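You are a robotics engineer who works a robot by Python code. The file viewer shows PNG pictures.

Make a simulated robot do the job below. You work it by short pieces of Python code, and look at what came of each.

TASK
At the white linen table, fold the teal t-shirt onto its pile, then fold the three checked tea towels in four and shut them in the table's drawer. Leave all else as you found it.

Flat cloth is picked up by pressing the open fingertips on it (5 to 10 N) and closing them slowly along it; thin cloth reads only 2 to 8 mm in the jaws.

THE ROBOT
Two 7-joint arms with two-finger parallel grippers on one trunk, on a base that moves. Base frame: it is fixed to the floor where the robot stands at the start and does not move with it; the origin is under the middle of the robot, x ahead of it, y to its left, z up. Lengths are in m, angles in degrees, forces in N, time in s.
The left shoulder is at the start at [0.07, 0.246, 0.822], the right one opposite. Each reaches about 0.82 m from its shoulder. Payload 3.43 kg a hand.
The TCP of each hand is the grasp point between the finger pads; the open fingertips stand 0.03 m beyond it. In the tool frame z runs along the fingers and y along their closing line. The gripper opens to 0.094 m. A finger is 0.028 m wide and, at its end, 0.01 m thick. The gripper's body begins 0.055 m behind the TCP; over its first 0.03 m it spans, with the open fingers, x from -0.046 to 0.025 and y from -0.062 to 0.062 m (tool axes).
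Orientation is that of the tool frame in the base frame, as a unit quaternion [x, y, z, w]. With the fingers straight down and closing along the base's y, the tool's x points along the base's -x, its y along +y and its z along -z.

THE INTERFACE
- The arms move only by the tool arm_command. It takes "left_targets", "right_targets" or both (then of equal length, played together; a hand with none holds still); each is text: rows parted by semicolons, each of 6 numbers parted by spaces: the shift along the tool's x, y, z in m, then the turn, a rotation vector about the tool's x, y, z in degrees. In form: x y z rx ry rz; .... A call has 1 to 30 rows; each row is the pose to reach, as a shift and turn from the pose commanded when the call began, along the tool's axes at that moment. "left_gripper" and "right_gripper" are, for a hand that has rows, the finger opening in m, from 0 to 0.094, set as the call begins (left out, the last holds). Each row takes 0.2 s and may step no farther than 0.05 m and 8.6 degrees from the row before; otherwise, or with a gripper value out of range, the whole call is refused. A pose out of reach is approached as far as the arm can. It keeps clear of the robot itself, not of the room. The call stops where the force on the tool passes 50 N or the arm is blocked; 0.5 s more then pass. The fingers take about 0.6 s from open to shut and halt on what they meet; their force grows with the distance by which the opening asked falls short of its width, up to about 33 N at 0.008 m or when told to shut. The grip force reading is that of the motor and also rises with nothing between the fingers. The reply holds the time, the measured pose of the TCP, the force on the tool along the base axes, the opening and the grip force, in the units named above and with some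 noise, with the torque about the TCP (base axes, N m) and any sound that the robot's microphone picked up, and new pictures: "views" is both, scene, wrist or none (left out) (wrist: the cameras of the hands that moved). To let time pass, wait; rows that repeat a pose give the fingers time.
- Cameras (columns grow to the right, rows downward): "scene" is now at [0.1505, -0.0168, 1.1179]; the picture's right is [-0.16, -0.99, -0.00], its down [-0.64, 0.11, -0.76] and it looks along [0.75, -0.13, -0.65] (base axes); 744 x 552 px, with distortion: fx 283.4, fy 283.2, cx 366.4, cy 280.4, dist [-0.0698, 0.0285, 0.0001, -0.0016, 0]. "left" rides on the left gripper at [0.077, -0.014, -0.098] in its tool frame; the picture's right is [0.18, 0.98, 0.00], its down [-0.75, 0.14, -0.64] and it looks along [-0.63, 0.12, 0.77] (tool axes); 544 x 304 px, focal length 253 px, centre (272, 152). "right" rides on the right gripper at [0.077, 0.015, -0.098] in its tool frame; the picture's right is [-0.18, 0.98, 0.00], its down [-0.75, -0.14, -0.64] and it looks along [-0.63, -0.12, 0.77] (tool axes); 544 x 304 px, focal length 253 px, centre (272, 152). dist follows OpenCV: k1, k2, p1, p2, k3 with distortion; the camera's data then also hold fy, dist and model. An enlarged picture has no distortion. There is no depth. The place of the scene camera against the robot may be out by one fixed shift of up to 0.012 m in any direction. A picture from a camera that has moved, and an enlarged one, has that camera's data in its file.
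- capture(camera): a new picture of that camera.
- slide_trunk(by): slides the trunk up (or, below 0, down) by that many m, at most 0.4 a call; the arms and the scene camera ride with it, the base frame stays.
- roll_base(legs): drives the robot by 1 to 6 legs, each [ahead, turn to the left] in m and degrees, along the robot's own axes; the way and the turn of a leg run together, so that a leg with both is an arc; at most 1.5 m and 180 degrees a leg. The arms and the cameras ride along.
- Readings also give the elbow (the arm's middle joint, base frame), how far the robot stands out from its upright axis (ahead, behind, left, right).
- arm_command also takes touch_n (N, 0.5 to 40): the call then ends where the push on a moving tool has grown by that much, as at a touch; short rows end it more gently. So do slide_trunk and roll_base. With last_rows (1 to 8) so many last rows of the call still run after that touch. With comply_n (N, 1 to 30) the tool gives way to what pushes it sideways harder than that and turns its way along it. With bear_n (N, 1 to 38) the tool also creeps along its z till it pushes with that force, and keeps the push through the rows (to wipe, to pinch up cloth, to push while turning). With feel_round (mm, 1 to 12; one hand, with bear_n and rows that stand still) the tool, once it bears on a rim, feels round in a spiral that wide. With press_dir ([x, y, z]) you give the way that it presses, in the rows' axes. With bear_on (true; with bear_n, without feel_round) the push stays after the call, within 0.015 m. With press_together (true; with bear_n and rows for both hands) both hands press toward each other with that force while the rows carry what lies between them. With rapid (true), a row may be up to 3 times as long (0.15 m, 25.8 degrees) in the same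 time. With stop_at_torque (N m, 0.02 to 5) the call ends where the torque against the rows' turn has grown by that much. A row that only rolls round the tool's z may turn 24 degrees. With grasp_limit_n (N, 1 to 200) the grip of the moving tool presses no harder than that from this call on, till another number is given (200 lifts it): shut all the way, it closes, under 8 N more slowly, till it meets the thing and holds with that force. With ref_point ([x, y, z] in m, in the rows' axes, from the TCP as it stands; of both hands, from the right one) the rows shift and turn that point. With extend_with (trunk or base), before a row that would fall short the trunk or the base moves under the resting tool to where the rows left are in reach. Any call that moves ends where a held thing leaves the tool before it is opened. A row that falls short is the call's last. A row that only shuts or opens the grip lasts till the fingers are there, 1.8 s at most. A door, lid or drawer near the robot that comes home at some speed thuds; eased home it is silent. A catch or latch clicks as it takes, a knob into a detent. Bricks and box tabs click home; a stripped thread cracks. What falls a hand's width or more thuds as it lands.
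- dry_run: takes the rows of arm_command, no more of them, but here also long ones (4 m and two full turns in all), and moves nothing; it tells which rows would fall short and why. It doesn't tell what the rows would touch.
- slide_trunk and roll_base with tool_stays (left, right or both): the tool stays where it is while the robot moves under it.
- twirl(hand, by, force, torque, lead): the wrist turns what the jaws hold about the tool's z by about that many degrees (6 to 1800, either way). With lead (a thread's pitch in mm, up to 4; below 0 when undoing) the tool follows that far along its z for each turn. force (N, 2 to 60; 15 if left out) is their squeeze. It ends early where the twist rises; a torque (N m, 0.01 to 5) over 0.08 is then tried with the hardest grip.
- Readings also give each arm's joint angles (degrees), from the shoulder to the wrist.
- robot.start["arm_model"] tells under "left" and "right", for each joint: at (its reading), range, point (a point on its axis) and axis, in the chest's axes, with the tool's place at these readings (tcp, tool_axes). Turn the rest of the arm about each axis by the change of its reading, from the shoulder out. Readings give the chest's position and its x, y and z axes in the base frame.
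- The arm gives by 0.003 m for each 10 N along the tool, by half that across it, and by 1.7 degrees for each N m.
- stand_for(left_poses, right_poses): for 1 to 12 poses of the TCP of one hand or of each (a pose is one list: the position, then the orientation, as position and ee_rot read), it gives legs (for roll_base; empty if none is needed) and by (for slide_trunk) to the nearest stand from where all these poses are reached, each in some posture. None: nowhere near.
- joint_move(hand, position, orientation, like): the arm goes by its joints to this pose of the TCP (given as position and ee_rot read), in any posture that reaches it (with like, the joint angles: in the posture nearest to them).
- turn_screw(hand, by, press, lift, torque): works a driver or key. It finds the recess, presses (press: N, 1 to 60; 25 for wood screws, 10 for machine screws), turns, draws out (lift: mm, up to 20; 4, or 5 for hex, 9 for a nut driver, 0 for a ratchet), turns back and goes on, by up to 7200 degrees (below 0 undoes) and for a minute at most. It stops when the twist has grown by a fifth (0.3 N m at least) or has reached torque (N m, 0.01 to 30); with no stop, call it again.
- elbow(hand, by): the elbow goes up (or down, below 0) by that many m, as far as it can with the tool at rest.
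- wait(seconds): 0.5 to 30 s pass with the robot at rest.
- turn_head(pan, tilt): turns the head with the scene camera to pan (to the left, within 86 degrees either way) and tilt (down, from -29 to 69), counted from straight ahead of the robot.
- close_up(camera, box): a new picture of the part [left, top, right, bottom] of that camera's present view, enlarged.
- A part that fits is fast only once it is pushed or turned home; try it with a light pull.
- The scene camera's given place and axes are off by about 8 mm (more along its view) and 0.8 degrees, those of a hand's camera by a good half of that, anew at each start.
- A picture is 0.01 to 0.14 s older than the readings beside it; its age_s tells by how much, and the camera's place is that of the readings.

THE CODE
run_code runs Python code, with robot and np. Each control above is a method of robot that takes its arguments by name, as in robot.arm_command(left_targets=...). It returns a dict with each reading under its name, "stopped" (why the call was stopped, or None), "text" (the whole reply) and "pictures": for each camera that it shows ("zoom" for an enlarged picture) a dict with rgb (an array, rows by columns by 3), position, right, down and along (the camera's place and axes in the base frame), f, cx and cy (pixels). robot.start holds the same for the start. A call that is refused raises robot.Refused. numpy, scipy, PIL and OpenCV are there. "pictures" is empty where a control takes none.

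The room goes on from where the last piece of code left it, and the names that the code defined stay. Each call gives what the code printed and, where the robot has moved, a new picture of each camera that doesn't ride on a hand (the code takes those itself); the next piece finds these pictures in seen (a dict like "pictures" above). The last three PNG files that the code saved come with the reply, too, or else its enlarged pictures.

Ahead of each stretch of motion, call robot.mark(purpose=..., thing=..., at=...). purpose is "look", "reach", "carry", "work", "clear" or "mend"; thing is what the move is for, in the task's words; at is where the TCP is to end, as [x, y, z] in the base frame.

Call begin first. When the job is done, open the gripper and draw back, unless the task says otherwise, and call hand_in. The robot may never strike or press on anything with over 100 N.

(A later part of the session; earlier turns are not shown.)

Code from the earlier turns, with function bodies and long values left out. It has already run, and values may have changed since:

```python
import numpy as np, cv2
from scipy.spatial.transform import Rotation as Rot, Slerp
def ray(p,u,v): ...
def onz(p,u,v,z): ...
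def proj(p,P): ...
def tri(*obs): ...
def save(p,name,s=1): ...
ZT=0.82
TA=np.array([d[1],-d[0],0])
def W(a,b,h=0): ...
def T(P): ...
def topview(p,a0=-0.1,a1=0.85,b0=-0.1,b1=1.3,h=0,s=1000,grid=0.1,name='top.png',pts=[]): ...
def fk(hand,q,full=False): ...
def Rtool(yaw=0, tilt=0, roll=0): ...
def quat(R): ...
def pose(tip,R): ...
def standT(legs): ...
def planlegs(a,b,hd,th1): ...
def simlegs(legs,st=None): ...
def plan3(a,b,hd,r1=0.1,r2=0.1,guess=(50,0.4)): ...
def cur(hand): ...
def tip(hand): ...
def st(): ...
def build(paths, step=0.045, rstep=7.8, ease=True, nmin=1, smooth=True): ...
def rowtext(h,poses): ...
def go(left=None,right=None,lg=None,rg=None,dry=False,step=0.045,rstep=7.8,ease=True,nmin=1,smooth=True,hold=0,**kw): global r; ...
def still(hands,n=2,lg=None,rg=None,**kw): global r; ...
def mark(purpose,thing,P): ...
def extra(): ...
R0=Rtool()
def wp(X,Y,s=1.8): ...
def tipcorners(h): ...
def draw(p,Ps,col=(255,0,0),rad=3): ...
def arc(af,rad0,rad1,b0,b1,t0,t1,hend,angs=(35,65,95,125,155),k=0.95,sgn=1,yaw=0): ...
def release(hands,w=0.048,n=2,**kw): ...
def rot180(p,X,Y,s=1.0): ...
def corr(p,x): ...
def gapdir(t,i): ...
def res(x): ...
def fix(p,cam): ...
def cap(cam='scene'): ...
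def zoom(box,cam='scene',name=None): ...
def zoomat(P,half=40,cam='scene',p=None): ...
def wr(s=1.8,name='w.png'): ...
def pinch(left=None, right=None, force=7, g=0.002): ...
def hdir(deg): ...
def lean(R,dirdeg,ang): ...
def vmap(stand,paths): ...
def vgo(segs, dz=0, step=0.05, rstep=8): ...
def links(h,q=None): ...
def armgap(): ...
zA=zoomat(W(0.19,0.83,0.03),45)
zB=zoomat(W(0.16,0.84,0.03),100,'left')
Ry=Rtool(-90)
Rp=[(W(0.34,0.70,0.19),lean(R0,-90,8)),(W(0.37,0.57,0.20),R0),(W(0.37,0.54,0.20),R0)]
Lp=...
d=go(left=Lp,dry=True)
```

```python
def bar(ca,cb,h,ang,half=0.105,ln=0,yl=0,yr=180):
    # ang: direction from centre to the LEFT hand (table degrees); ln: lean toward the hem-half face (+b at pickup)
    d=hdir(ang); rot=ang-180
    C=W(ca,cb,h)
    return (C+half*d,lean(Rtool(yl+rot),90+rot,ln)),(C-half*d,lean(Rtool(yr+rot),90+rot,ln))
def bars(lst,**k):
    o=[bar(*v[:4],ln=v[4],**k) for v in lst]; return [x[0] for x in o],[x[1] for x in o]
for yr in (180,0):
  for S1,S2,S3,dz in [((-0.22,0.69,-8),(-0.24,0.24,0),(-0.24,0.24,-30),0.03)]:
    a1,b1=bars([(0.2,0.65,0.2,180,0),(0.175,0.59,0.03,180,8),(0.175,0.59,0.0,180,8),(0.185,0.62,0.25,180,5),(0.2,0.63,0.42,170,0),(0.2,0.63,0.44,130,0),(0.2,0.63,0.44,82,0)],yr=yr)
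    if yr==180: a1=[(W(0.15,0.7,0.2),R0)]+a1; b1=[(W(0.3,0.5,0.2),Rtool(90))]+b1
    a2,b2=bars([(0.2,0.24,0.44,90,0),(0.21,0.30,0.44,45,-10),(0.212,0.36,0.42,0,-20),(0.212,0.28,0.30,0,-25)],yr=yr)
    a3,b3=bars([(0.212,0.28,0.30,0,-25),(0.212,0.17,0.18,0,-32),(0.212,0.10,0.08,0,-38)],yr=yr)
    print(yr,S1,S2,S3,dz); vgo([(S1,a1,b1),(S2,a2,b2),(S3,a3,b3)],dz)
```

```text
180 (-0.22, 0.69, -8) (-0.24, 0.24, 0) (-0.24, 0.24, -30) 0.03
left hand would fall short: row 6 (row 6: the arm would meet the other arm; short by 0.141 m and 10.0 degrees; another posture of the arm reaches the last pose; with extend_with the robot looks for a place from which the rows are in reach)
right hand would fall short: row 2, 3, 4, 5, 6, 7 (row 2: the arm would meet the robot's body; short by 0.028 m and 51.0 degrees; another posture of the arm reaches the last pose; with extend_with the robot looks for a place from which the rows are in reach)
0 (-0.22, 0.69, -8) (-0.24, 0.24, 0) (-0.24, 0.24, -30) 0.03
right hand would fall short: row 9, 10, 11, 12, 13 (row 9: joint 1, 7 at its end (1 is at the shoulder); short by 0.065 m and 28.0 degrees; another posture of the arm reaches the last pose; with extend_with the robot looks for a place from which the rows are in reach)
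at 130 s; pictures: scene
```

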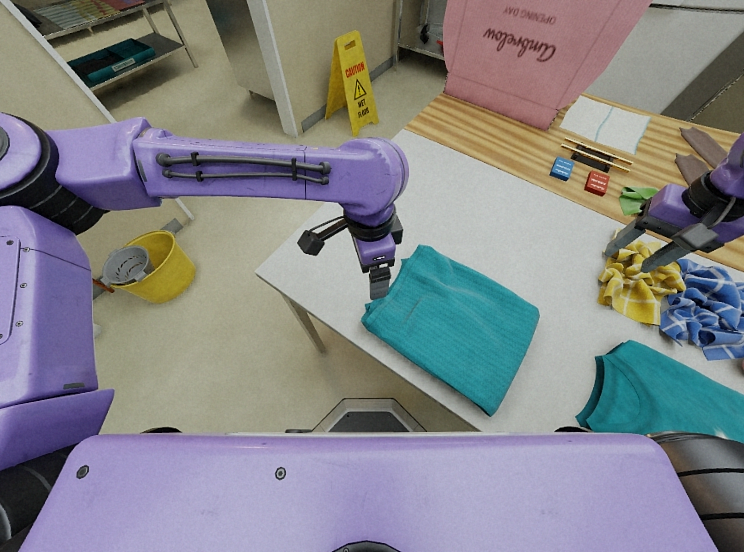

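```python
S1,S2,S3=(-0.22,0.69,-8),(-0.24,0.24,0),(-0.24,0.24,-30)
for yl,yr,dz in [(0,180,0.0),(0,180,0.075),(180,180,0.075)]:
    a1,b1=bars([(0.175,0.59,0.05,180,8),(0.175,0.59,0.0,180,8),(0.185,0.62,0.25,180,5),(0.21,0.63,0.39,170,0),(0.23,0.63,0.39,130,0),(0.24,0.63,0.39,82,0)],yr=yr,yl=yl)
    a1=[(W(0.1,0.8,0.15),Rtool(-30+yl*0.3)),(W(0.08,0.7,0.12),Rtool(yl*0.6))]+a1; b1=[(W(0.28,0.38,0.09),Rtool(30)),(W(0.29,0.5,0.07),Rtool(110))]+b1
    a2,b2=bars([(0.22,0.24,0.42,90,0),(0.22,0.30,0.43,45,-10),(0.212,0.36,0.42,0,-20),(0.212,0.28,0.30,0,-25)],yr=yr,yl=yl)
    a3,b3=bars([(0.212,0.28,0.30,0,-25),(0.212,0.17,0.18,0,-32),(0.212,0.10,0.08,0,-38)],yr=yr,yl=yl)
    print(yl,yr,dz); vgo([(S1,a1,b1),(S2,a2,b2),(S3,a3,b3)],dz)
```

```text
0 180 0.0
left hand would fall short: row 1, 5 (row 1: joint 4 at its end (1 is at the shoulder); short by 0.004 m and 1.0 degrees; another posture of the arm reaches the last pose; with extend_with the robot looks for a place from which the rows are in reach)
right hand would fall short: row 3, 4, 5, 6, 7 (row 3: the arm would meet the robot's body; short by 0.007 m and 22.0 degrees; the last pose is in reach with the trunk moved by 0.05 m; with extend_with the robot looks for a place from which the rows are in reach)
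0 180 0.075
left hand would fall short: row 6 (row 6: the arm would meet the other arm; short by 0.146 m and 12.0 degrees; another posture of the arm reaches the last pose; with extend_with the robot looks for a place from which the rows are in reach)
right hand would fall short: row 3, 4, 5, 6, 7 (row 3: the arm would meet the robot's body; short by 0.005 m and 18.0 degrees; another posture of the arm reaches the last pose; with extend_with the robot looks for a place from which the rows are in reach)
180 180 0.075
right hand would fall short: row 3, 4, 5, 6, 7 (row 3: the arm would meet the robot's body; short by 0.005 m and 18.0 degrees; another posture of the arm reaches the last pose; with extend_with the robot looks for a place from which the rows are in reach)
at 130 s; pictures: scene
```

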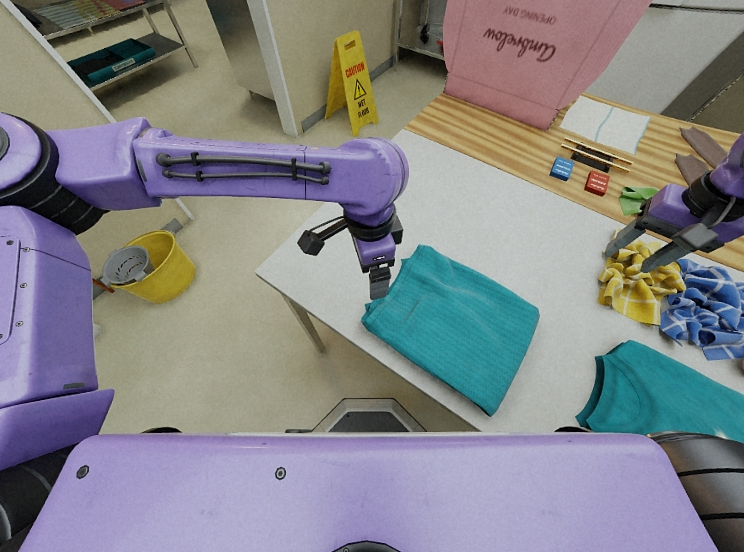

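```python
for S1,yr,dz in [((-0.22,0.69,0),160,0.0),((-0.22,0.69,0),160,0.075),((-0.22,0.69,3),160,0.04),((-0.22,0.69,0),150,0.04)]:
    yl=0
    a1,b1=bars([(0.175,0.59,0.05,180,8),(0.175,0.59,0.0,180,8),(0.20,0.64,0.25,180,5),(0.23,0.66,0.39,170,0),(0.24,0.68,0.39,130,0),(0.25,0.69,0.39,90,0)],yr=yr,yl=yl)
    a1=[(W(0.13,0.8,0.15),Rtool(-30+yl*0.3)),(W(0.08,0.7,0.12),Rtool(yl*0.6))]+a1; b1=[(W(0.28,0.38,0.09),Rtool(30)),(W(0.29,0.5,0.07),Rtool(110))]+b1
    a2,b2=bars([(0.22,0.24,0.42,90,0),(0.22,0.30,0.43,45,-10),(0.212,0.36,0.42,0,-20),(0.212,0.28,0.30,0,-25)],yr=yr,yl=yl)
    a3,b3=bars([(0.212,0.28,0.30,0,-25),(0.212,0.17,0.18,0,-32),(0.212,0.10,0.08,0,-38)],yr=yr,yl=yl)
    print(S1,yr,dz); vgo([(S1,a1,b1),(S2,a2,b2),(S3,a3,b3)],dz)
```

```text
(-0.22, 0.69, 0) 160 0.0
left hand would fall short: row 5, 6, 7 (row 5: the arm would meet the other arm; short by 0.041 m and 0.0 degrees; another posture of the arm reaches the last pose; with extend_with the robot looks for a place from which the rows are in reach)
right hand would fall short: row 3, 4, 5, 6, 7 (row 3: the arm would meet the robot's body; short by 0.009 m and 30.0 degrees; the last pose is in reach with the trunk moved by 0.05 m; with extend_with the robot looks for a place from which the rows are in reach)
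(-0.22, 0.69, 0) 160 0.075
left hand would fall short: row 5, 6, 7 (row 5: the arm would meet the other arm; short by 0.011 m and 0.0 degrees; another posture of the arm reaches the last pose; with extend_with the robot looks for a place from which the rows are in reach)
right hand would fall short: row 3, 4, 5, 6, 7 (row 3: the arm would meet the robot's body; short by 0.006 m and 23.0 degrees; another posture of the arm reaches the last pose; with extend_with the robot looks for a place from which the rows are in reach)
(-0.22, 0.69, 3) 160 0.04
left hand would fall short: row 5, 6, 7 (row 5: the arm would meet the other arm; short by 0.031 m and 0.0 degrees; another posture of the arm reaches the last pose; with extend_with the robot looks for a place from which the rows are in reach)
right hand would fall short: row 3, 4, 5, 6, 7 (row 3: the arm would meet the robot's body; short by 0.006 m and 21.0 degrees; another posture of the arm reaches the last pose; with extend_with the robot looks for a place from which the rows are in reach)
(-0.22, 0.69, 0) 150 0.04
left hand would fall short: row 5, 6 (row 5: the arm would meet the other arm; short by 0.023 m and 0.0 degrees; another posture of the arm reaches the last pose; with extend_with the robot looks for a place from which the rows are in reach)
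right hand would fall short: row 3, 4, 5, 6 (row 3: the arm would meet the robot's body; short by 0.01 m and 36.0 degrees; another posture of the arm reaches the last pose; with extend_with the robot looks for a place from which the rows are in reach)
at 130 s; pictures: scene
```

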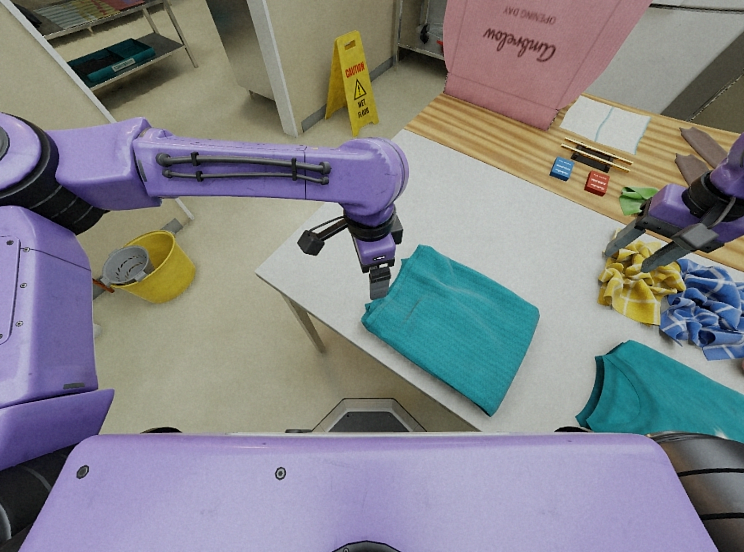

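```python
import re
def vdry(stand,hand,keys,dz=0):
    ks=[(P-[0,0,dz],R) for P,R in vmap(stand,keys)]
    return robot.dry_run(**{hand+'_targets':rowtext(hand,[(P-0.03*R[:,2],R) for P,R in ks])})
S=(-0.22,0.69,0)
for hand,pos,h in [('right',(0.28,0.585),0.02),('right',(0.25,0.58),0.39)]:
  for sg in (1,-1):
    ys=[sg*y for y in range(0,211,15)]
    d=vdry(S,hand,[(W(pos[0],pos[1],h),Rtool(y)) for y in ys],0.04)
    print(hand,h,sg,d['text'][:200])
print(d.keys())
```

```text
right 0.02 1 right hand would fall short: row 11, 12, 13, 14, 15 (row 11: the arm would meet the robot's body; short by 0.0 m and 55.0 degrees; another posture of the arm reaches the last pose; with extend_with th
right 0.02 -1 right hand would fall short: row 12, 13, 14, 15 (row 12: the arm would meet the robot's body; short by 0.0 m and 10.0 degrees; another posture of the arm reaches the last pose; with extend_with the ro
right 0.39 1 right hand would fall short: row 11, 12, 13, 14, 15 (row 11: joint 1, 7 at its end (1 is at the shoulder); short by 0.002 m and 73.0 degrees; another posture of the arm reaches the last pose; with ext
right 0.39 -1 right hand would fall short: row 11, 12, 13, 14, 15 (row 11: joint 1, 7 at its end (1 is at the shoulder); short by 0.001 m and 16.0 degrees; another posture of the arm reaches the last pose; with ext
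dict_keys(['stopped', 'text', 'right hand would fall short', 'pictures'])
at 130 s; pictures: scene
```

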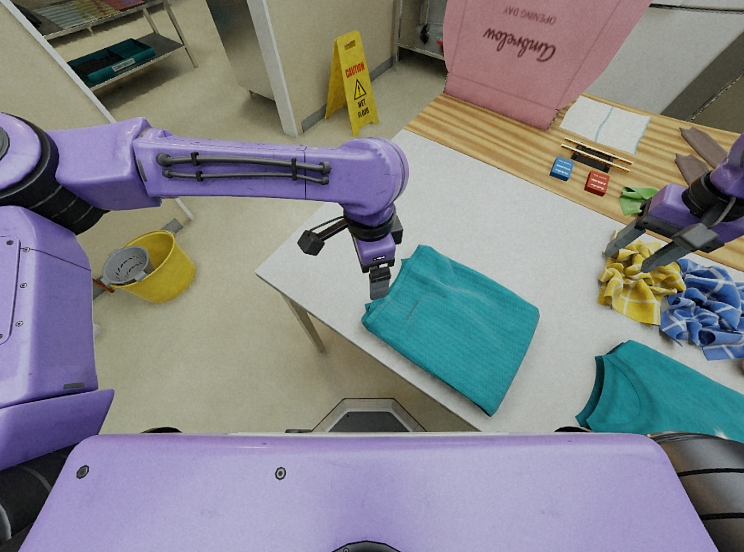

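```python
def rowtext(h,poses):
    P0,R0_=cur(h); prev=np.zeros(3); out=[]
    for P,R in poses:
        v=np.degrees(Rot.from_matrix(R0_.T@R).as_rotvec()); n=np.linalg.norm(v)
        if n>1e-6:
            v2=v*(n-360)/n
            if np.linalg.norm(v2-prev)<np.linalg.norm(v-prev): v=v2
        prev=v
        out.append(' '.join('%.5f'%x for x in np.r_[R0_.T@(P-P0),v]))
    return '; '.join(out)
for S1,yr,dz in [((-0.22,0.69,-8),180,0.0),((-0.22,0.69,-8),180,0.05),((-0.22,0.69,0),180,0.05)]:
    yl=0
    a1,b1=bars([(0.175,0.59,0.05,180,8),(0.175,0.59,0.0,180,8),(0.20,0.64,0.25,180,5),(0.23,0.66,0.39,170,0),(0.24,0.68,0.39,130,0),(0.25,0.69,0.39,90,0)],yr=yr,yl=yl)
    a1=[(W(0.13,0.8,0.15),Rtool(-30+yl*0.3)),(W(0.08,0.7,0.12),Rtool(yl*0.6))]+a1; b1=[(W(0.28,0.38,0.09),Rtool(30)),(W(0.29,0.5,0.07),Rtool(110))]+b1
    a2,b2=bars([(0.22,0.24,0.42,90,0),(0.22,0.30,0.43,45,-10),(0.212,0.36,0.42,0,-20),(0.212,0.28,0.30,0,-25)],yr=yr,yl=yl)
    a3,b3=bars([(0.212,0.28,0.30,0,-25),(0.212,0.17,0.18,0,-32),(0.212,0.10,0.08,0,-38)],yr=yr,yl=yl)
    print(S1,yr,dz); vgo([(S1,a1,b1),(S2,a2,b2),(S3,a3,b3)],dz)
```

```text
(-0.22, 0.69, -8) 180 0.0
every row is in reach
(-0.22, 0.69, -8) 180 0.05
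every row is in reach
(-0.22, 0.69, 0) 180 0.05
every row is in reach
at 130 s; pictures: scene
```

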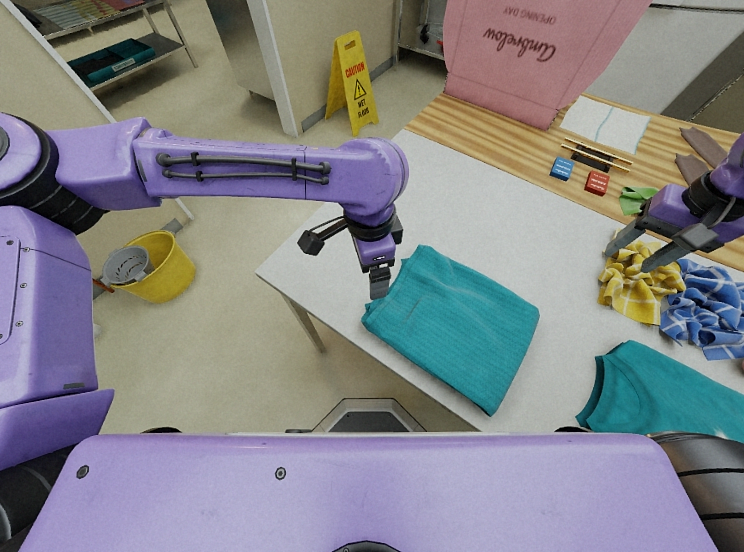

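```python
mark("reach","teal t-shirt",W(0.075,0.59,0.06))
r=robot.roll_base(legs=[[0,-38]])
st()
z=zoomat(W(0.19,0.65,0),90); save(z,'z1.png'); topview(z,a0=-0.05,a1=0.45,b0=0.35,b1=1.0,s=1600,h=0.012,grid=0.05)
```

```text
left tip [0.1665 0.6645 0.1704] zdir [ 0.  0. -1.] w 0.0897 gf 0.1 F [0.2, 0.6, -0.4] q [105.4, 22.1, 80.7, 111.5, -48.2, -98.0, 42.3] elb [0.14 1.   0.43]
right tip [0.1521 0.2052 0.1996] zdir [ 0.  0. -1.] w 0.0504 gf 0.1 F [0.6, -0.1, -0.3] q [152.3, 98.4, 41.8, 113.6, -42.0, -133.8, 103.2] elb [-0.17  0.15  0.33]
t 132.7 stopped None base [-0.2181  0.6861 -2.7454] chest z 1.1835
at 133 s; pictures: scene, z1.png, top.png
```

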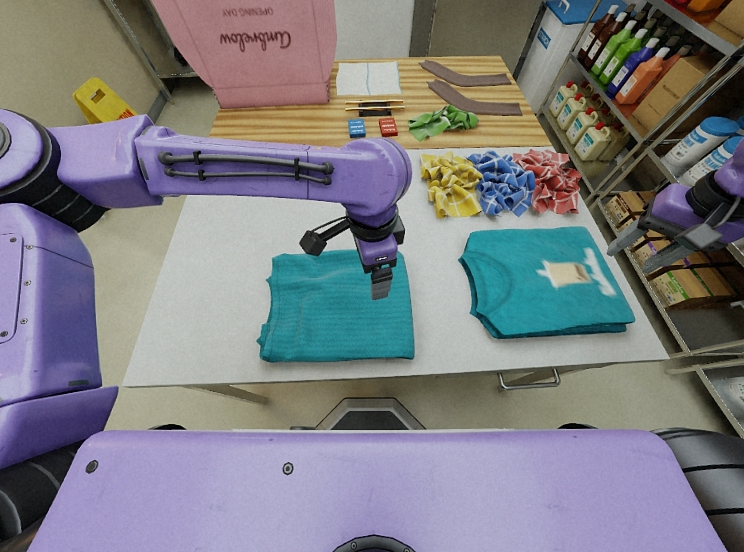

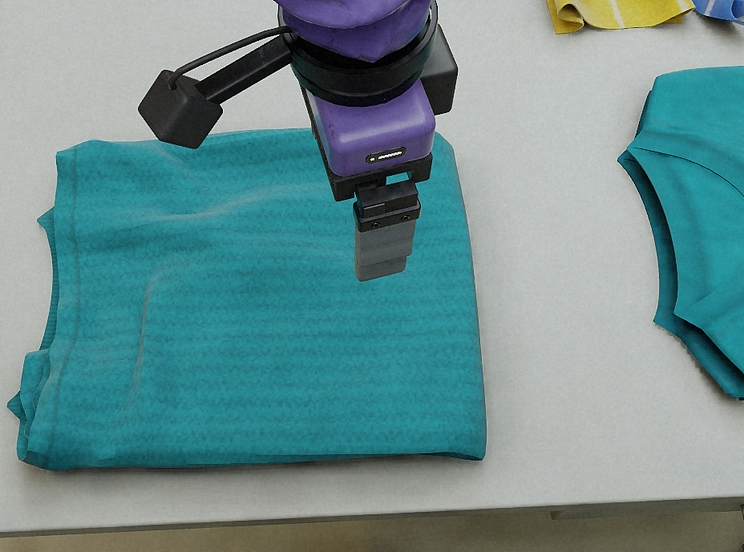

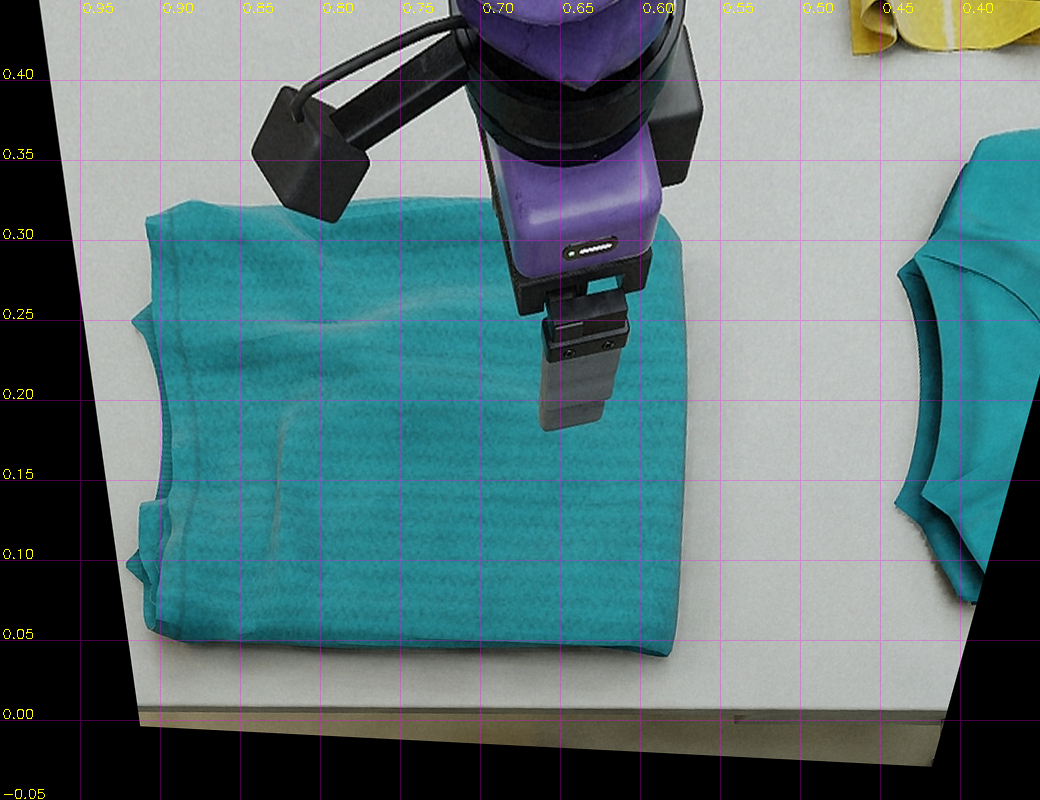

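```python
RLg=lean(Rtool(0),90,9); RRg=lean(Rtool(180),90,9)
Lp=[(W(0.12,0.65,0.15),Rtool(-50)),(W(0.085,0.62,0.10),Rtool(-15)),(W(0.075,0.598,0.05),RLg)]
Rp=[(W(0.25,0.37,0.16),Rtool(40)),(W(0.29,0.53,0.11),Rtool(130)),(W(0.277,0.594,0.05),RRg)]
d=go(left=Lp,right=Rp,dry=True)
if 'every row' in d['text']:
    go(left=Lp,right=Rp,lg=0.054,rg=0.054)
    st(); print('gap',armgap()); wr(1.6)
```

```text
30 rows: every row is in reach
left tip [0.0749 0.6002 0.0493] zdir [-0.    0.15 -0.99] w 0.0538 gf 0.0 F [0.7, 0.0, -0.3] q [110.7, -9.9, 61.9, 104.1, -50.7, -75.8, 126.8] elb [0.12 0.84 0.45]
right tip [0.2765 0.5964 0.0495] zdir [-0.    0.15 -0.99] w 0.0544 gf 0.0 F [0.2, -0.8, 0.2] q [89.0, 33.0, 76.2, 96.4, -65.2, -80.4, -97.5] elb [0.09 0.29 0.35]
t 140.3 stopped None base [-0.2181  0.6861 -2.7454] chest z 1.1837
gap 0.0808151518666916
at 140 s; pictures: scene, w.png
```

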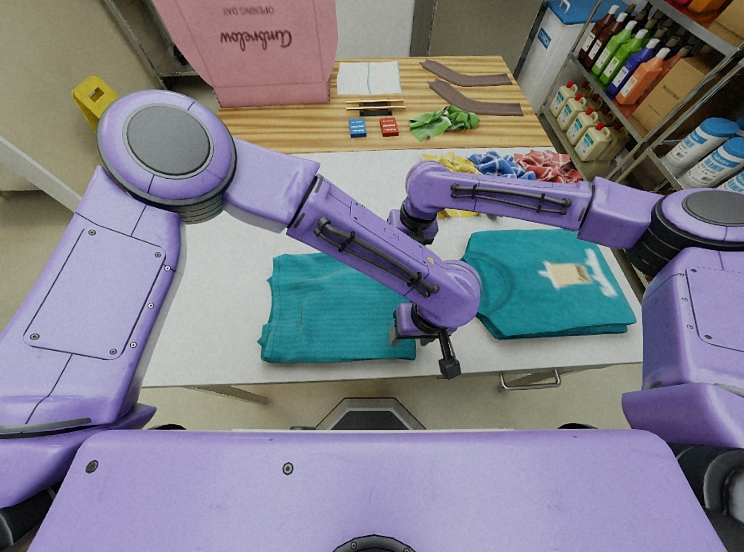

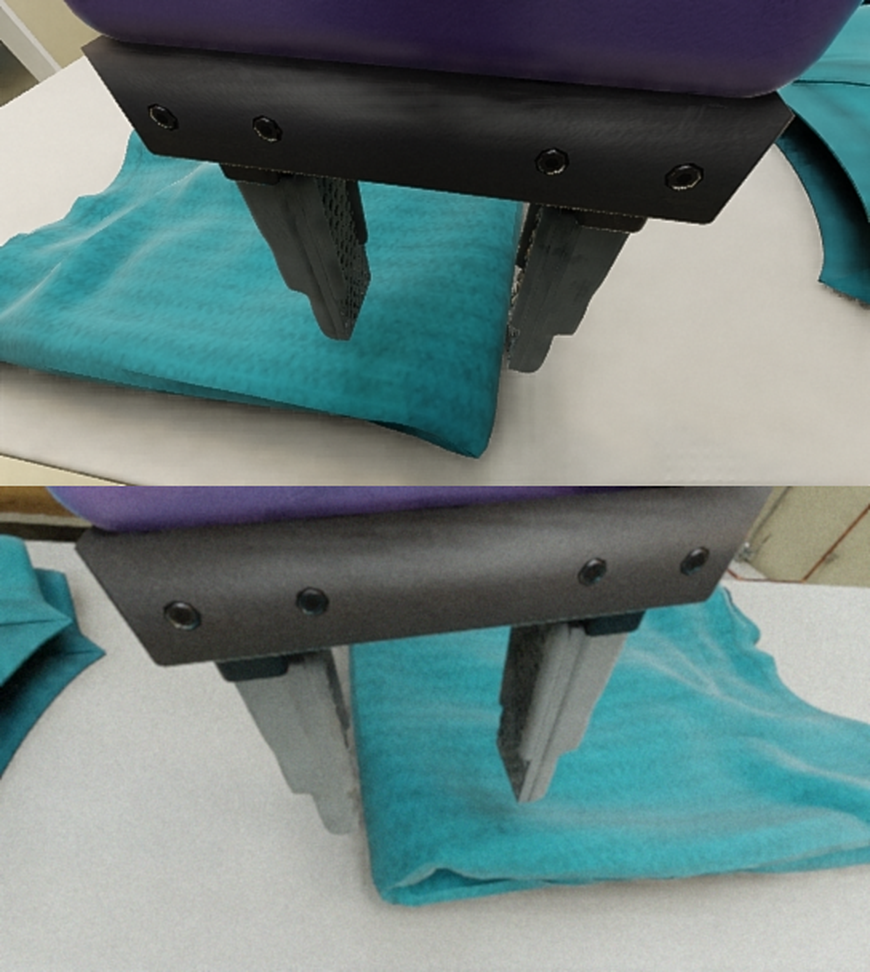

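```python
def pinch(left=None,right=None,force=7,g=0.0,lim=14,hold=3):
    hands=[h for h,v in (('left',left),('right',right)) if v is not None]
    go(left=[left] if left is not None else None,right=[right] if right is not None else None,nmin=2,hold=hold,bear_n=force,step=0.025)
    print('pressed',[(h,T(tip(h)),r[h+'_force']) for h in hands])
    still(hands,n=2,lg=g if left is not None else None,rg=g if right is not None else None,bear_n=force,grasp_limit_n=lim)
pinch((W(0.075,0.597,0.010),RLg),(W(0.276,0.593,0.010),RRg),force=6)
st(); wr(1.6)
```

```text
pressed [('left', array([0.0746, 0.598 , 0.0049]), [0.8, 0.7, 9.6]), ('right', array([0.2762, 0.5947, 0.005 ]), [-0.4, -1.7, 5.3])]
left tip [0.0735 0.5985 0.0075] zdir [ 0.    0.16 -0.99] w 0.0128 gf 11.6 F [0.3, 0.8, 7.0] q [107.1, -14.1, 56.9, 100.5, -54.7, -70.8, 125.7] elb [0.12 0.82 0.43]
right tip [0.2752 0.5958 0.0077] zdir [ 0.    0.16 -0.99] w 0.0115 gf 11.7 F [-1.2, 0.5, 7.8] q [85.6, 31.7, 73.4, 93.6, -69.4, -74.6, -100.7] elb [0.09 0.3  0.34]
t 145.7 stopped None base [-0.2181  0.6861 -2.7454] chest z 1.1838
at 146 s; pictures: scene, w.png
```

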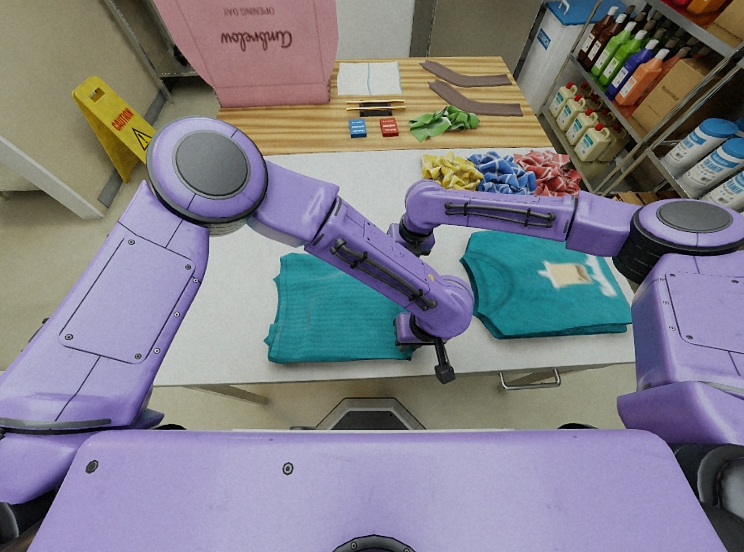

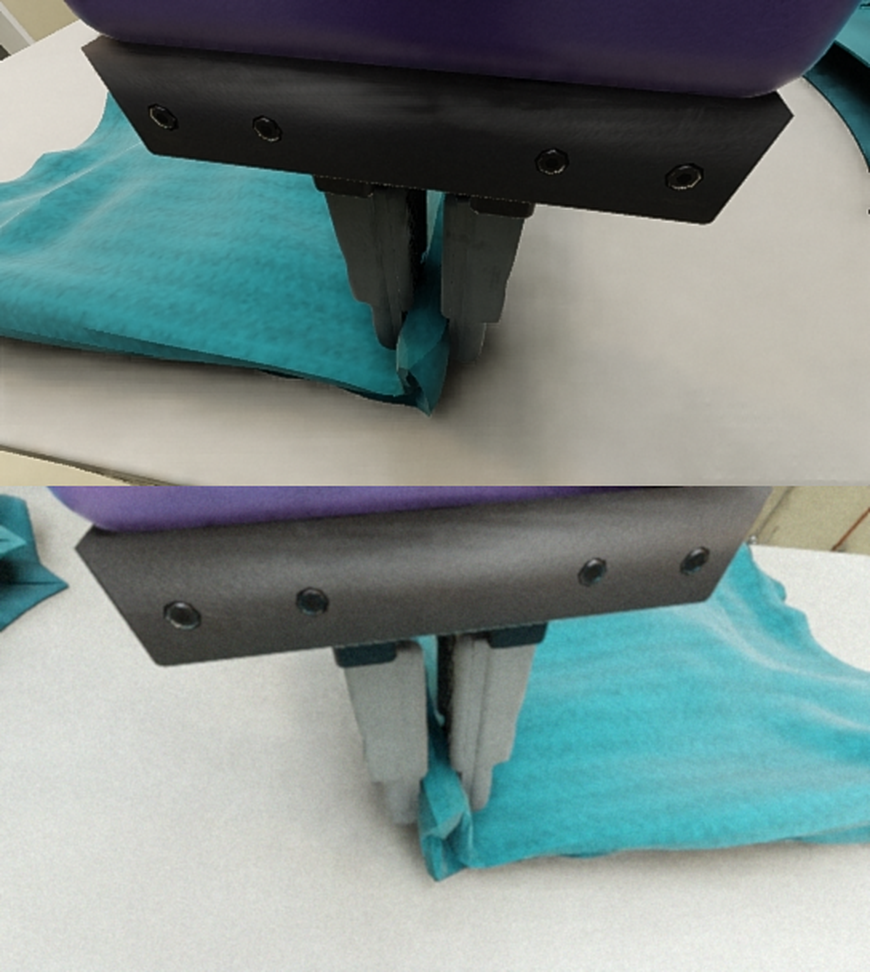

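```python
HB=0.1015
mark("carry","teal t-shirt",W(0.31,0.10,0.11))
a1,b1=bars([(0.177,0.60,0.08,180,9),(0.195,0.63,0.22,180,7),(0.225,0.665,0.39,178,0)],half=HB)
d=go(left=a1,right=b1,dry=True)
if 'every row' in d['text']:
    go(left=a1,right=b1,step=0.035)
    st(); print('gap',armgap()); wr(1.6)
```

```text
10 rows: every row is in reach
right short by 0.0051
left tip [0.1256 0.6701 0.3864] zdir [-0.  0. -1.] w 0.0088 gf 11.5 F [1.3, -0.3, -1.3] q [140.7, 20.4, 81.4, 101.6, -5.7, -111.4, 115.3] elb [0.05 1.   0.58]
right tip [0.3293 0.6615 0.3858] zdir [-0. -0. -1.] w 0.0088 gf 12.3 F [-1.1, 0.3, -1.0] q [123.2, 2.3, 78.5, 51.4, -11.2, -129.6, -84.6] elb [0.08 0.45 0.52]
t 149.5 stopped None base [-0.2181  0.6861 -2.7454] chest z 1.1832
gap 0.04747099332794603
at 150 s; pictures: scene, w.png
```

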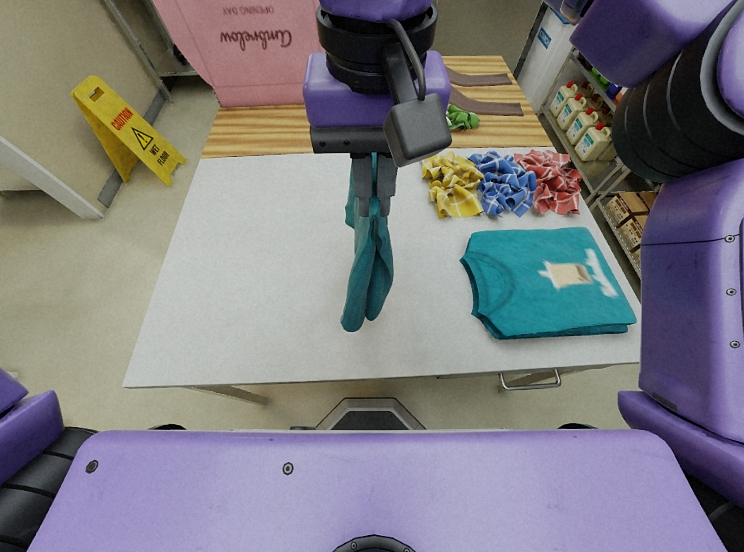

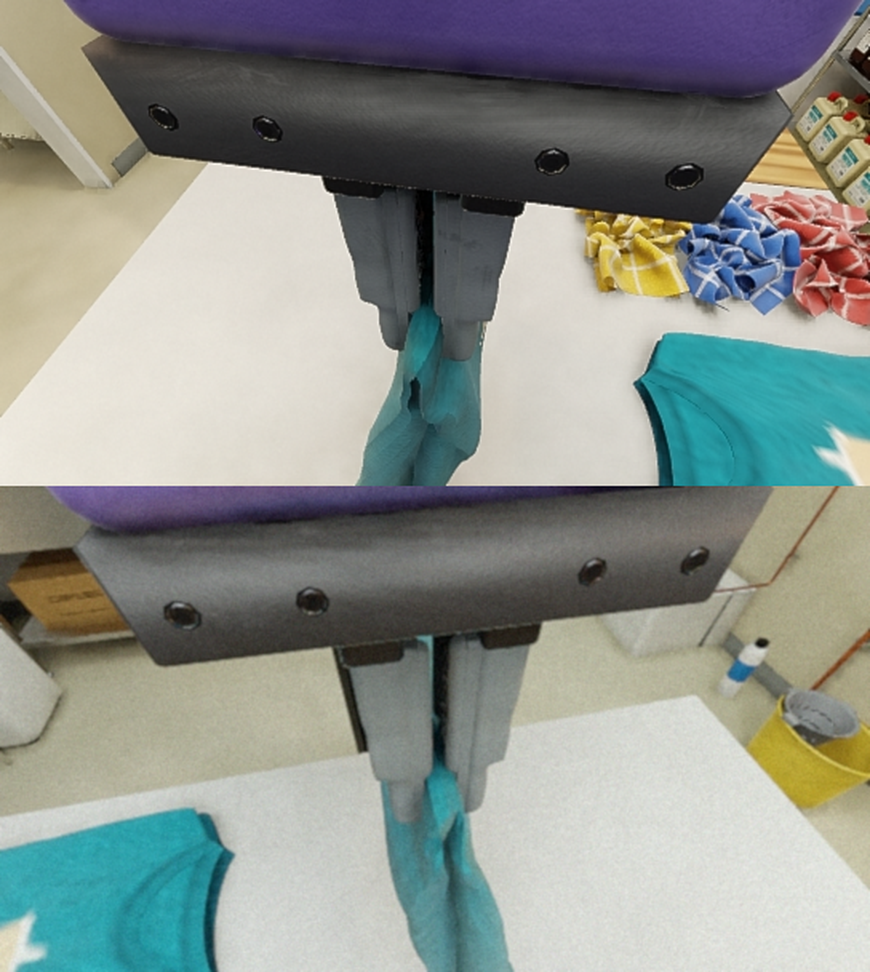

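```python
a1,b1=bars([(0.235,0.675,0.395,150,0),(0.24,0.68,0.395,120,0),(0.24,0.68,0.395,87,0)],half=HB)
d=go(left=a1,right=b1,dry=True)
if 'every row' in d['text']:
    go(left=a1,right=b1,rstep=6.5)
    r=robot.slide_trunk(by=0.045)
    st(); print('gap',armgap()); z=zoom([200,60,540,400],name='z1.png')
    for r1,r2 in [(-0.1,0.08),(-0.15,0.1),(-0.2,0.15)]:
        legs=plan3(-0.24,0.24,-3,r1,r2,guess=(-70,0.3)); print(legs,simlegs(legs[:1]),simlegs(legs[:2]),simlegs(legs))
```

```text
13 rows: every row is in reach
left tip [0.2447 0.7815 0.4391] zdir [-0.   -0.01 -1.  ] w 0.008 gf 12.2 F [0.2, -0.2, -1.0] q [118.1, 33.7, 96.8, 91.9, -8.7, -142.5, 30.2] elb [0.09 1.06 0.53]
right tip [0.2342 0.5792 0.4395] zdir [ 0.  0. -1.] w 0.0084 gf 12.5 F [0.1, 0.4, -0.7] q [151.3, 21.3, 54.2, 89.7, -1.2, -107.6, -6.5] elb [-0.02  0.35  0.64]
t 156.5 stopped None base [-0.2181  0.6861 -2.7454] chest z 1.2278
gap 0.08291652005066252
[[-0.15281972926404863, -87.55925513161864], [0.46616155439628293, 0.0], [0.12190028429048015, 87.30464764111754]] [ -0.3133   0.7865 -90.3046] [ -0.3158   0.3203 -90.3046] [-0.24  0.24 -3.  ]
[[-0.22050319948600924, -84.22601799786396], [0.4940669990814711, 0.0], [0.14655775908972443, 83.97141050736286]] [ -0.3607   0.828  -86.9714] [ -0.3346   0.3346 -86.9714] [-0.24  0.24 -3.  ]
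[[-0.29391480278729865, -84.20038868066068], [0.4940675268197568, 0.0], [0.21976954123905132, 83.94578119015958]] [ -0.4083   0.8752 -86.9458] [ -0.3819   0.3818 -86.9458] [-0.24  0.24 -3.  ]
at 157 s; pictures: scene, z1.png
```

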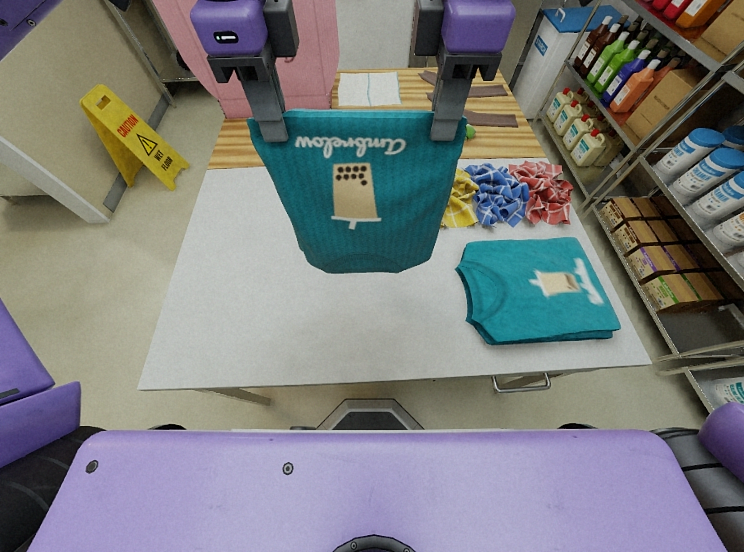

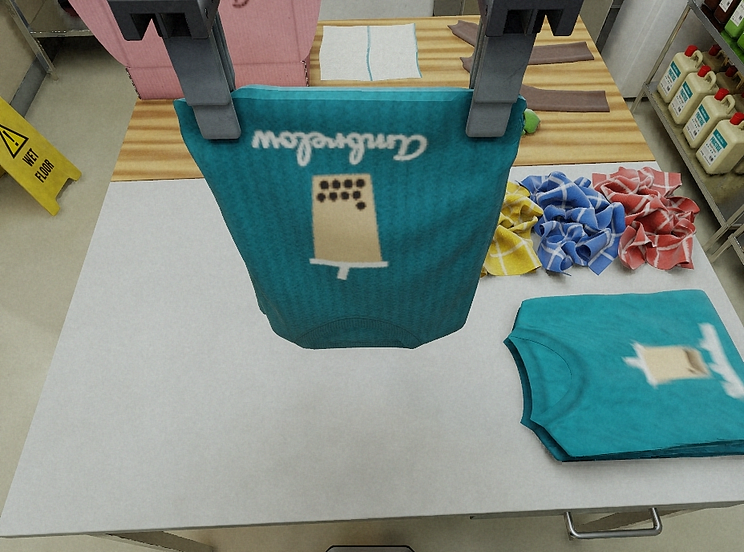

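```python
p=cap()
print('shelf',[T(onz(p,u,v,0))[:2] for u,v in [(652,365),(707,415),(597,203)]])
legs=plan3(-0.24,0.24,-3,-0.1,0.08,guess=(-70,0.3))
r=robot.roll_base(legs=legs)
st(); extra()
p=cap(); topview(p,a0=-0.05,a1=0.8,b0=-0.1,b1=0.7,s=1200,h=0.045,grid=0.05)
```

```text
shelf [array([ 0.1163, -0.8193]), array([-0.1205, -0.945 ]), array([ 1.2418, -1.0293])]
left tip [0.2194 0.3242 0.4393] zdir [ 0.   -0.01 -1.  ] w 0.008 gf 11.9 F [0.3, -0.6, -1.1] q [118.0, 33.3, 96.4, 91.0, -9.2, -142.2, 29.5] elb [0.08 0.6  0.53]
right tip [0.2045 0.1223 0.439 ] zdir [-0. -0. -1.] w 0.008 gf 11.4 F [-0.2, 0.2, -0.6] q [150.6, 20.7, 53.9, 88.5, -0.8, -108.1, -6.9] elb [-0.05 -0.1   0.64]
t 167.4 stopped None base [-0.2481  0.2408 -4.2454] chest z 1.227
at 168 s; pictures: scene, top.png
```

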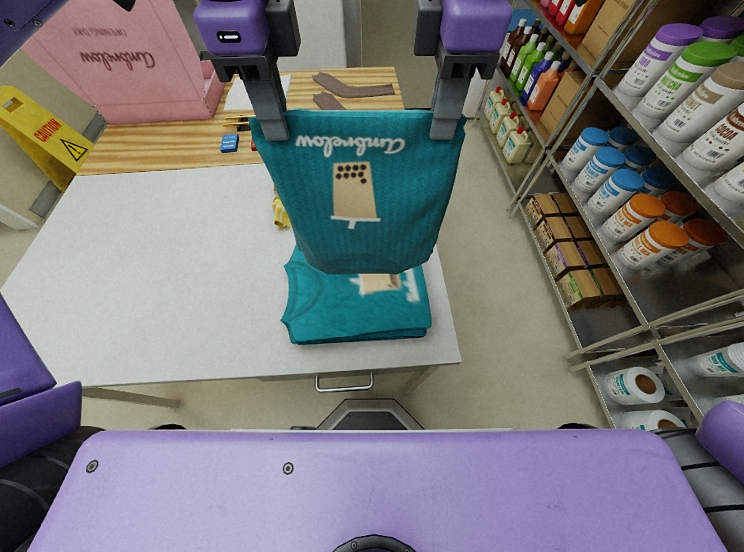

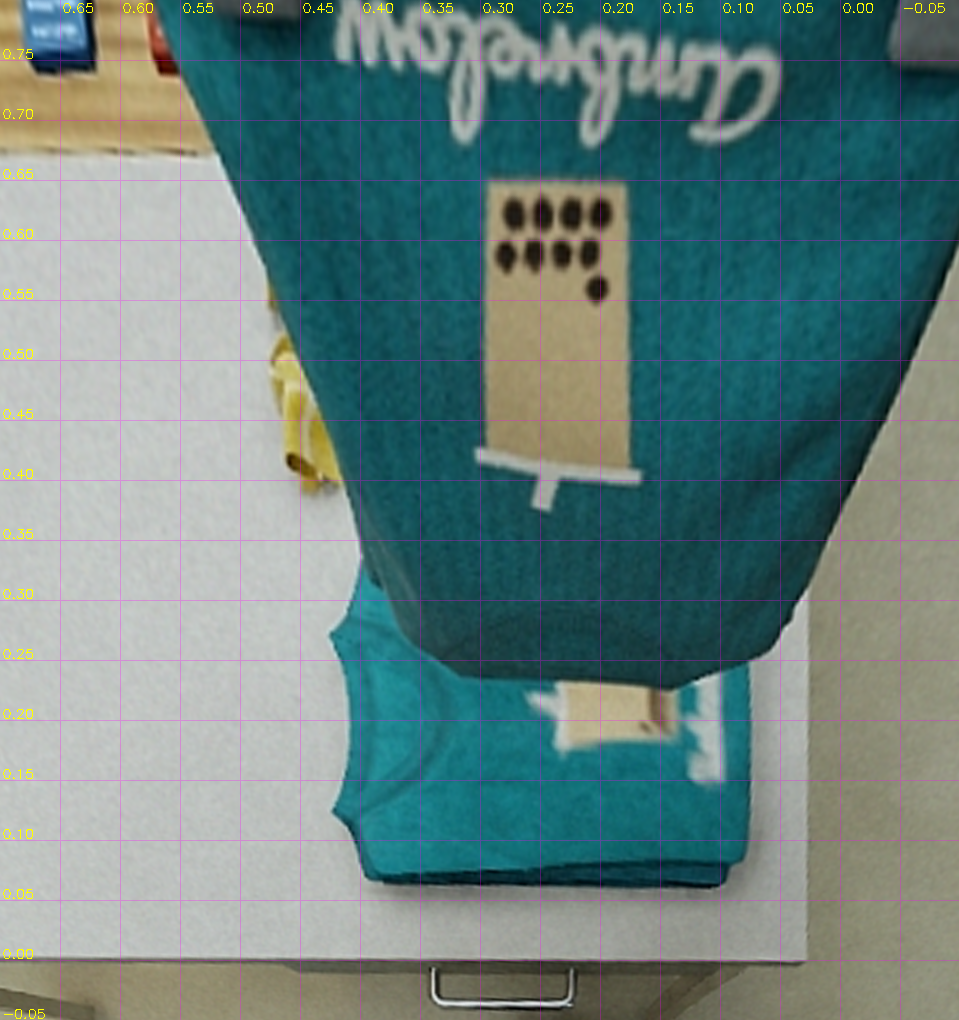

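```python
def laypath(ca=0.212):
    return [(ca,0.385,0.385,0,-12),(ca,0.31,0.335,0,-20),(ca,0.22,0.25,0,-28),(ca,0.14,0.15,0,-34),(ca,0.10,0.068,0,-38)]
s0=simlegs([])
for hd,dz in [(-4.2,0),(-12,0),(-20,0),(-12,-0.08),(-20,-0.08)]:
    S=(s0[0],s0[1],hd)
    a1,b1=bars([(0.215,0.28,0.44,50,0),(0.212,0.35,0.43,10,-8)]+laypath(),half=HB)
    print(hd,dz); vgo([(S,a1,b1)],dz)
```

```text
-4.2 0
left hand would fall short: row 6, 7 (row 6: joint 2 at its end (1 is at the shoulder); short by 0.077 m and 4.0 degrees; no clear posture reaches the last pose from here; with extend_with the robot looks for a place from which the rows are in reach)
-12 0
left hand would fall short: row 6, 7 (row 6: the arm would meet the robot's body; short by 0.015 m and 1.0 degrees; no clear posture reaches the last pose from here; it does with the base 0.2 m ahead and 0.0 to the left; with extend_with the robot looks for a place from which the rows are in reach)
-20 0
left hand would fall short: row 7 (row 7: joint 2 at its end (1 is at the shoulder); short by 0.047 m and 2.0 degrees; no clear posture reaches the last pose from here; it does with the base 0.1 m ahead and 0.0 to the left; it does with the tool turned by [-21.0, -17.0, -13.0] degrees about the base axes; with extend_with the robot looks for a place from which the rows are in reach)
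right hand would fall short: row 3 (row 3: the arm would meet the robot's body; short by 0.011 m and 2.0 degrees; another posture of the arm reaches the last pose; with extend_with the robot looks for a place from which the rows are in reach)
-12 -0.08
left hand would fall short: row 6, 7 (row 6: joint 2 at its end (1 is at the shoulder); short by 0.011 m and 1.0 degrees; no clear posture reaches the last pose from here; it does with the base 0.2 m ahead and 0.0 to the left; it does with the tool turned by [-23.0, -14.0, -13.0] degrees about the base axes; with extend_with the robot looks for a place from which the rows are in reach)
-20 -0.08
left hand would fall short: row 7 (row 7: joint 2 at its end (1 is at the shoulder); short by 0.024 m and 1.0 degrees; no clear posture reaches the last pose from here; it does with the base 0.1 m ahead and 0.0 to the left; it does with the tool turned by [0.0, -24.0, -18.0] degrees about the base axes; with extend_with the robot looks for a place from which the rows are in reach)
right hand would fall short: row 2, 3 (row 2: the arm would meet the robot's body; short by 0.053 m and 16.0 degrees; another posture of the arm reaches the last pose; with extend_with the robot looks for a place from which the rows are in reach)
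at 168 s; pictures: scene
```

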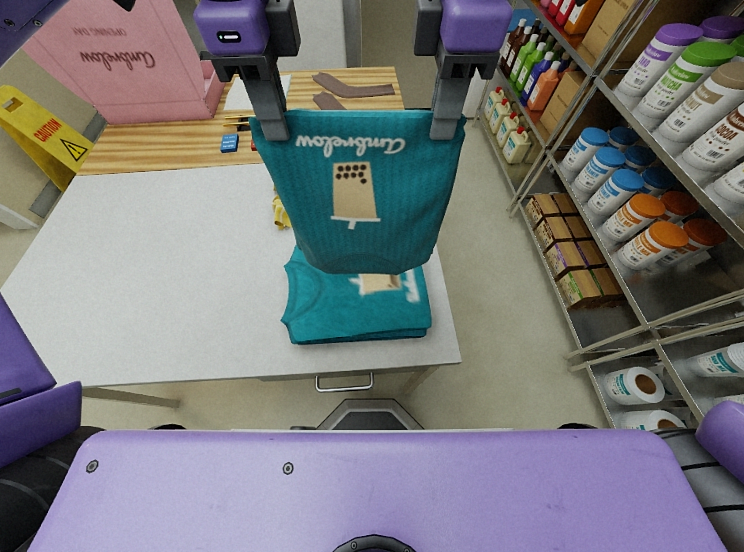

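```python
a1,b1=bars([(0.215,0.28,0.44,50,0),(0.212,0.345,0.435,10,-6),(0.212,0.375,0.41,0,-10)],half=HB)
a2,b2=bars(laypath()[:3],half=HB); a3,b3=bars(laypath()[2:],half=HB)
vgo([(tuple(s0),a1+a2,b1+b2),((-0.21,0.226,-36),a3,b3)],0)
d=go(left=a1,right=b1,dry=True)
if 'every row' in d['text']:
    go(left=a1,right=b1,rstep=6.5)
    st(); print('gap',armgap()); wr(1.4); z=zoomat(W(0.2,0.33,0.1),110); save(z,'z1.png')
```

```text
every row is in reach
13 rows: every row is in reach
left tip [0.3151 0.3752 0.4102] zdir [ 0.    0.17 -0.98] w 0.0078 gf 12.3 F [-0.8, 0.1, -0.7] q [121.0, 25.9, 79.9, 71.1, -16.1, -142.1, -76.8] elb [0.08 0.57 0.54]
right tip [0.1114 0.3746 0.4104] zdir [-0.    0.17 -0.99] w 0.0078 gf 12.4 F [0.7, -0.5, 0.0] q [154.2, -7.5, 64.1, 81.9, 9.4, -85.3, 85.2] elb [-0.06  0.05  0.66]
t 172.7 stopped None base [-0.2481  0.2408 -4.3454] chest z 1.2261
gap 0.0359997017170976
at 174 s; pictures: scene, w.png, z1.png
```

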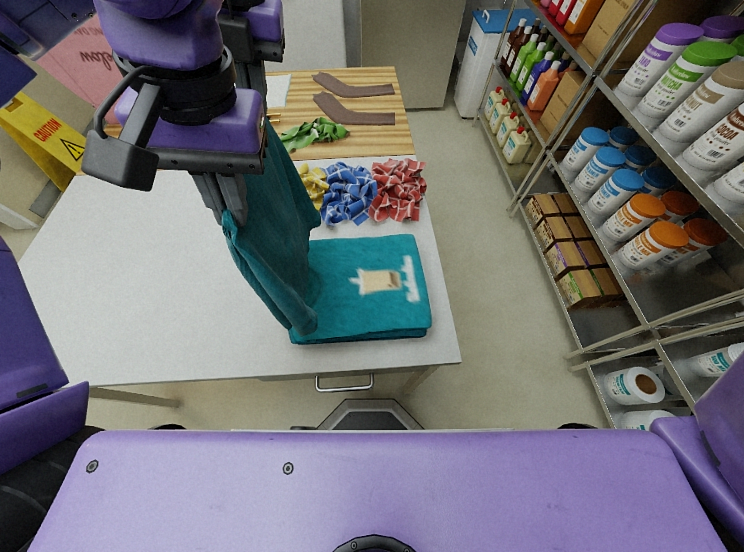

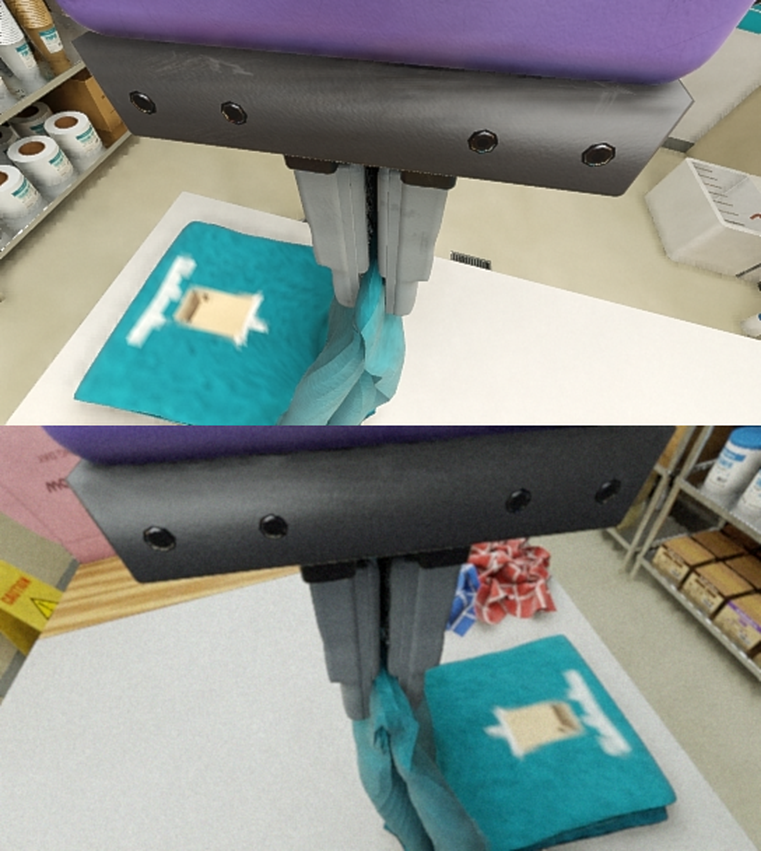

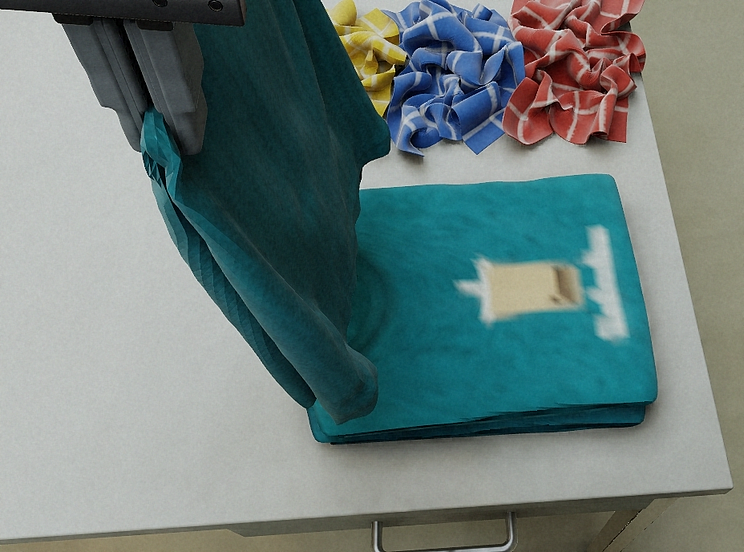

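```python
def ona(p,u,v,a):
    o,d=ray(p,u,v); t=(a-T(o)[0])/(d@TA); return T(o+t*d)
for uv,aa in [((345,421),(0.07,0.08,0.09)),((310,406),(0.07,0.08,0.09)),((378,380),(0.09,0.11)),((388,152),(0.33,0.345,0.36)),((357,270),(0.21,))]:
    print(uv,[ona(z,*uv,a) for a in aa])
print('pile',[T(onz(z,u,v,ZT+h)) for u,v,h in [(613,177,0.035),(657,400,0.035),(645,422,0.008),(318,441,0.01),(400,187,0.035)]])
```

```text
(345, 421) [array([0.07  , 0.3591, 0.0863]), array([0.08  , 0.3656, 0.0557]), array([0.09  , 0.3722, 0.0251])]
(310, 406) [array([0.07  , 0.3779, 0.1305]), array([0.08  , 0.3855, 0.1023]), array([0.09  , 0.3931, 0.074 ])]
(378, 380) [array([0.09  , 0.3248, 0.1253]), array([0.11  , 0.3333, 0.0738])]
(388, 152) [array([0.33  , 0.318 , 0.1224]), array([0.345 , 0.3208, 0.1044]), array([0.36  , 0.3235, 0.0864])]
(357, 270) [array([0.21  , 0.3496, 0.1009])]
pile [array([0.3474, 0.0789, 0.035 ]), array([0.0854, 0.0769, 0.035 ]), array([0.073 , 0.0855, 0.008 ]), array([0.0771, 0.4006, 0.01  ]), array([0.3521, 0.3178, 0.035 ])]
at 174 s; pictures: none, as the robot has not moved
```

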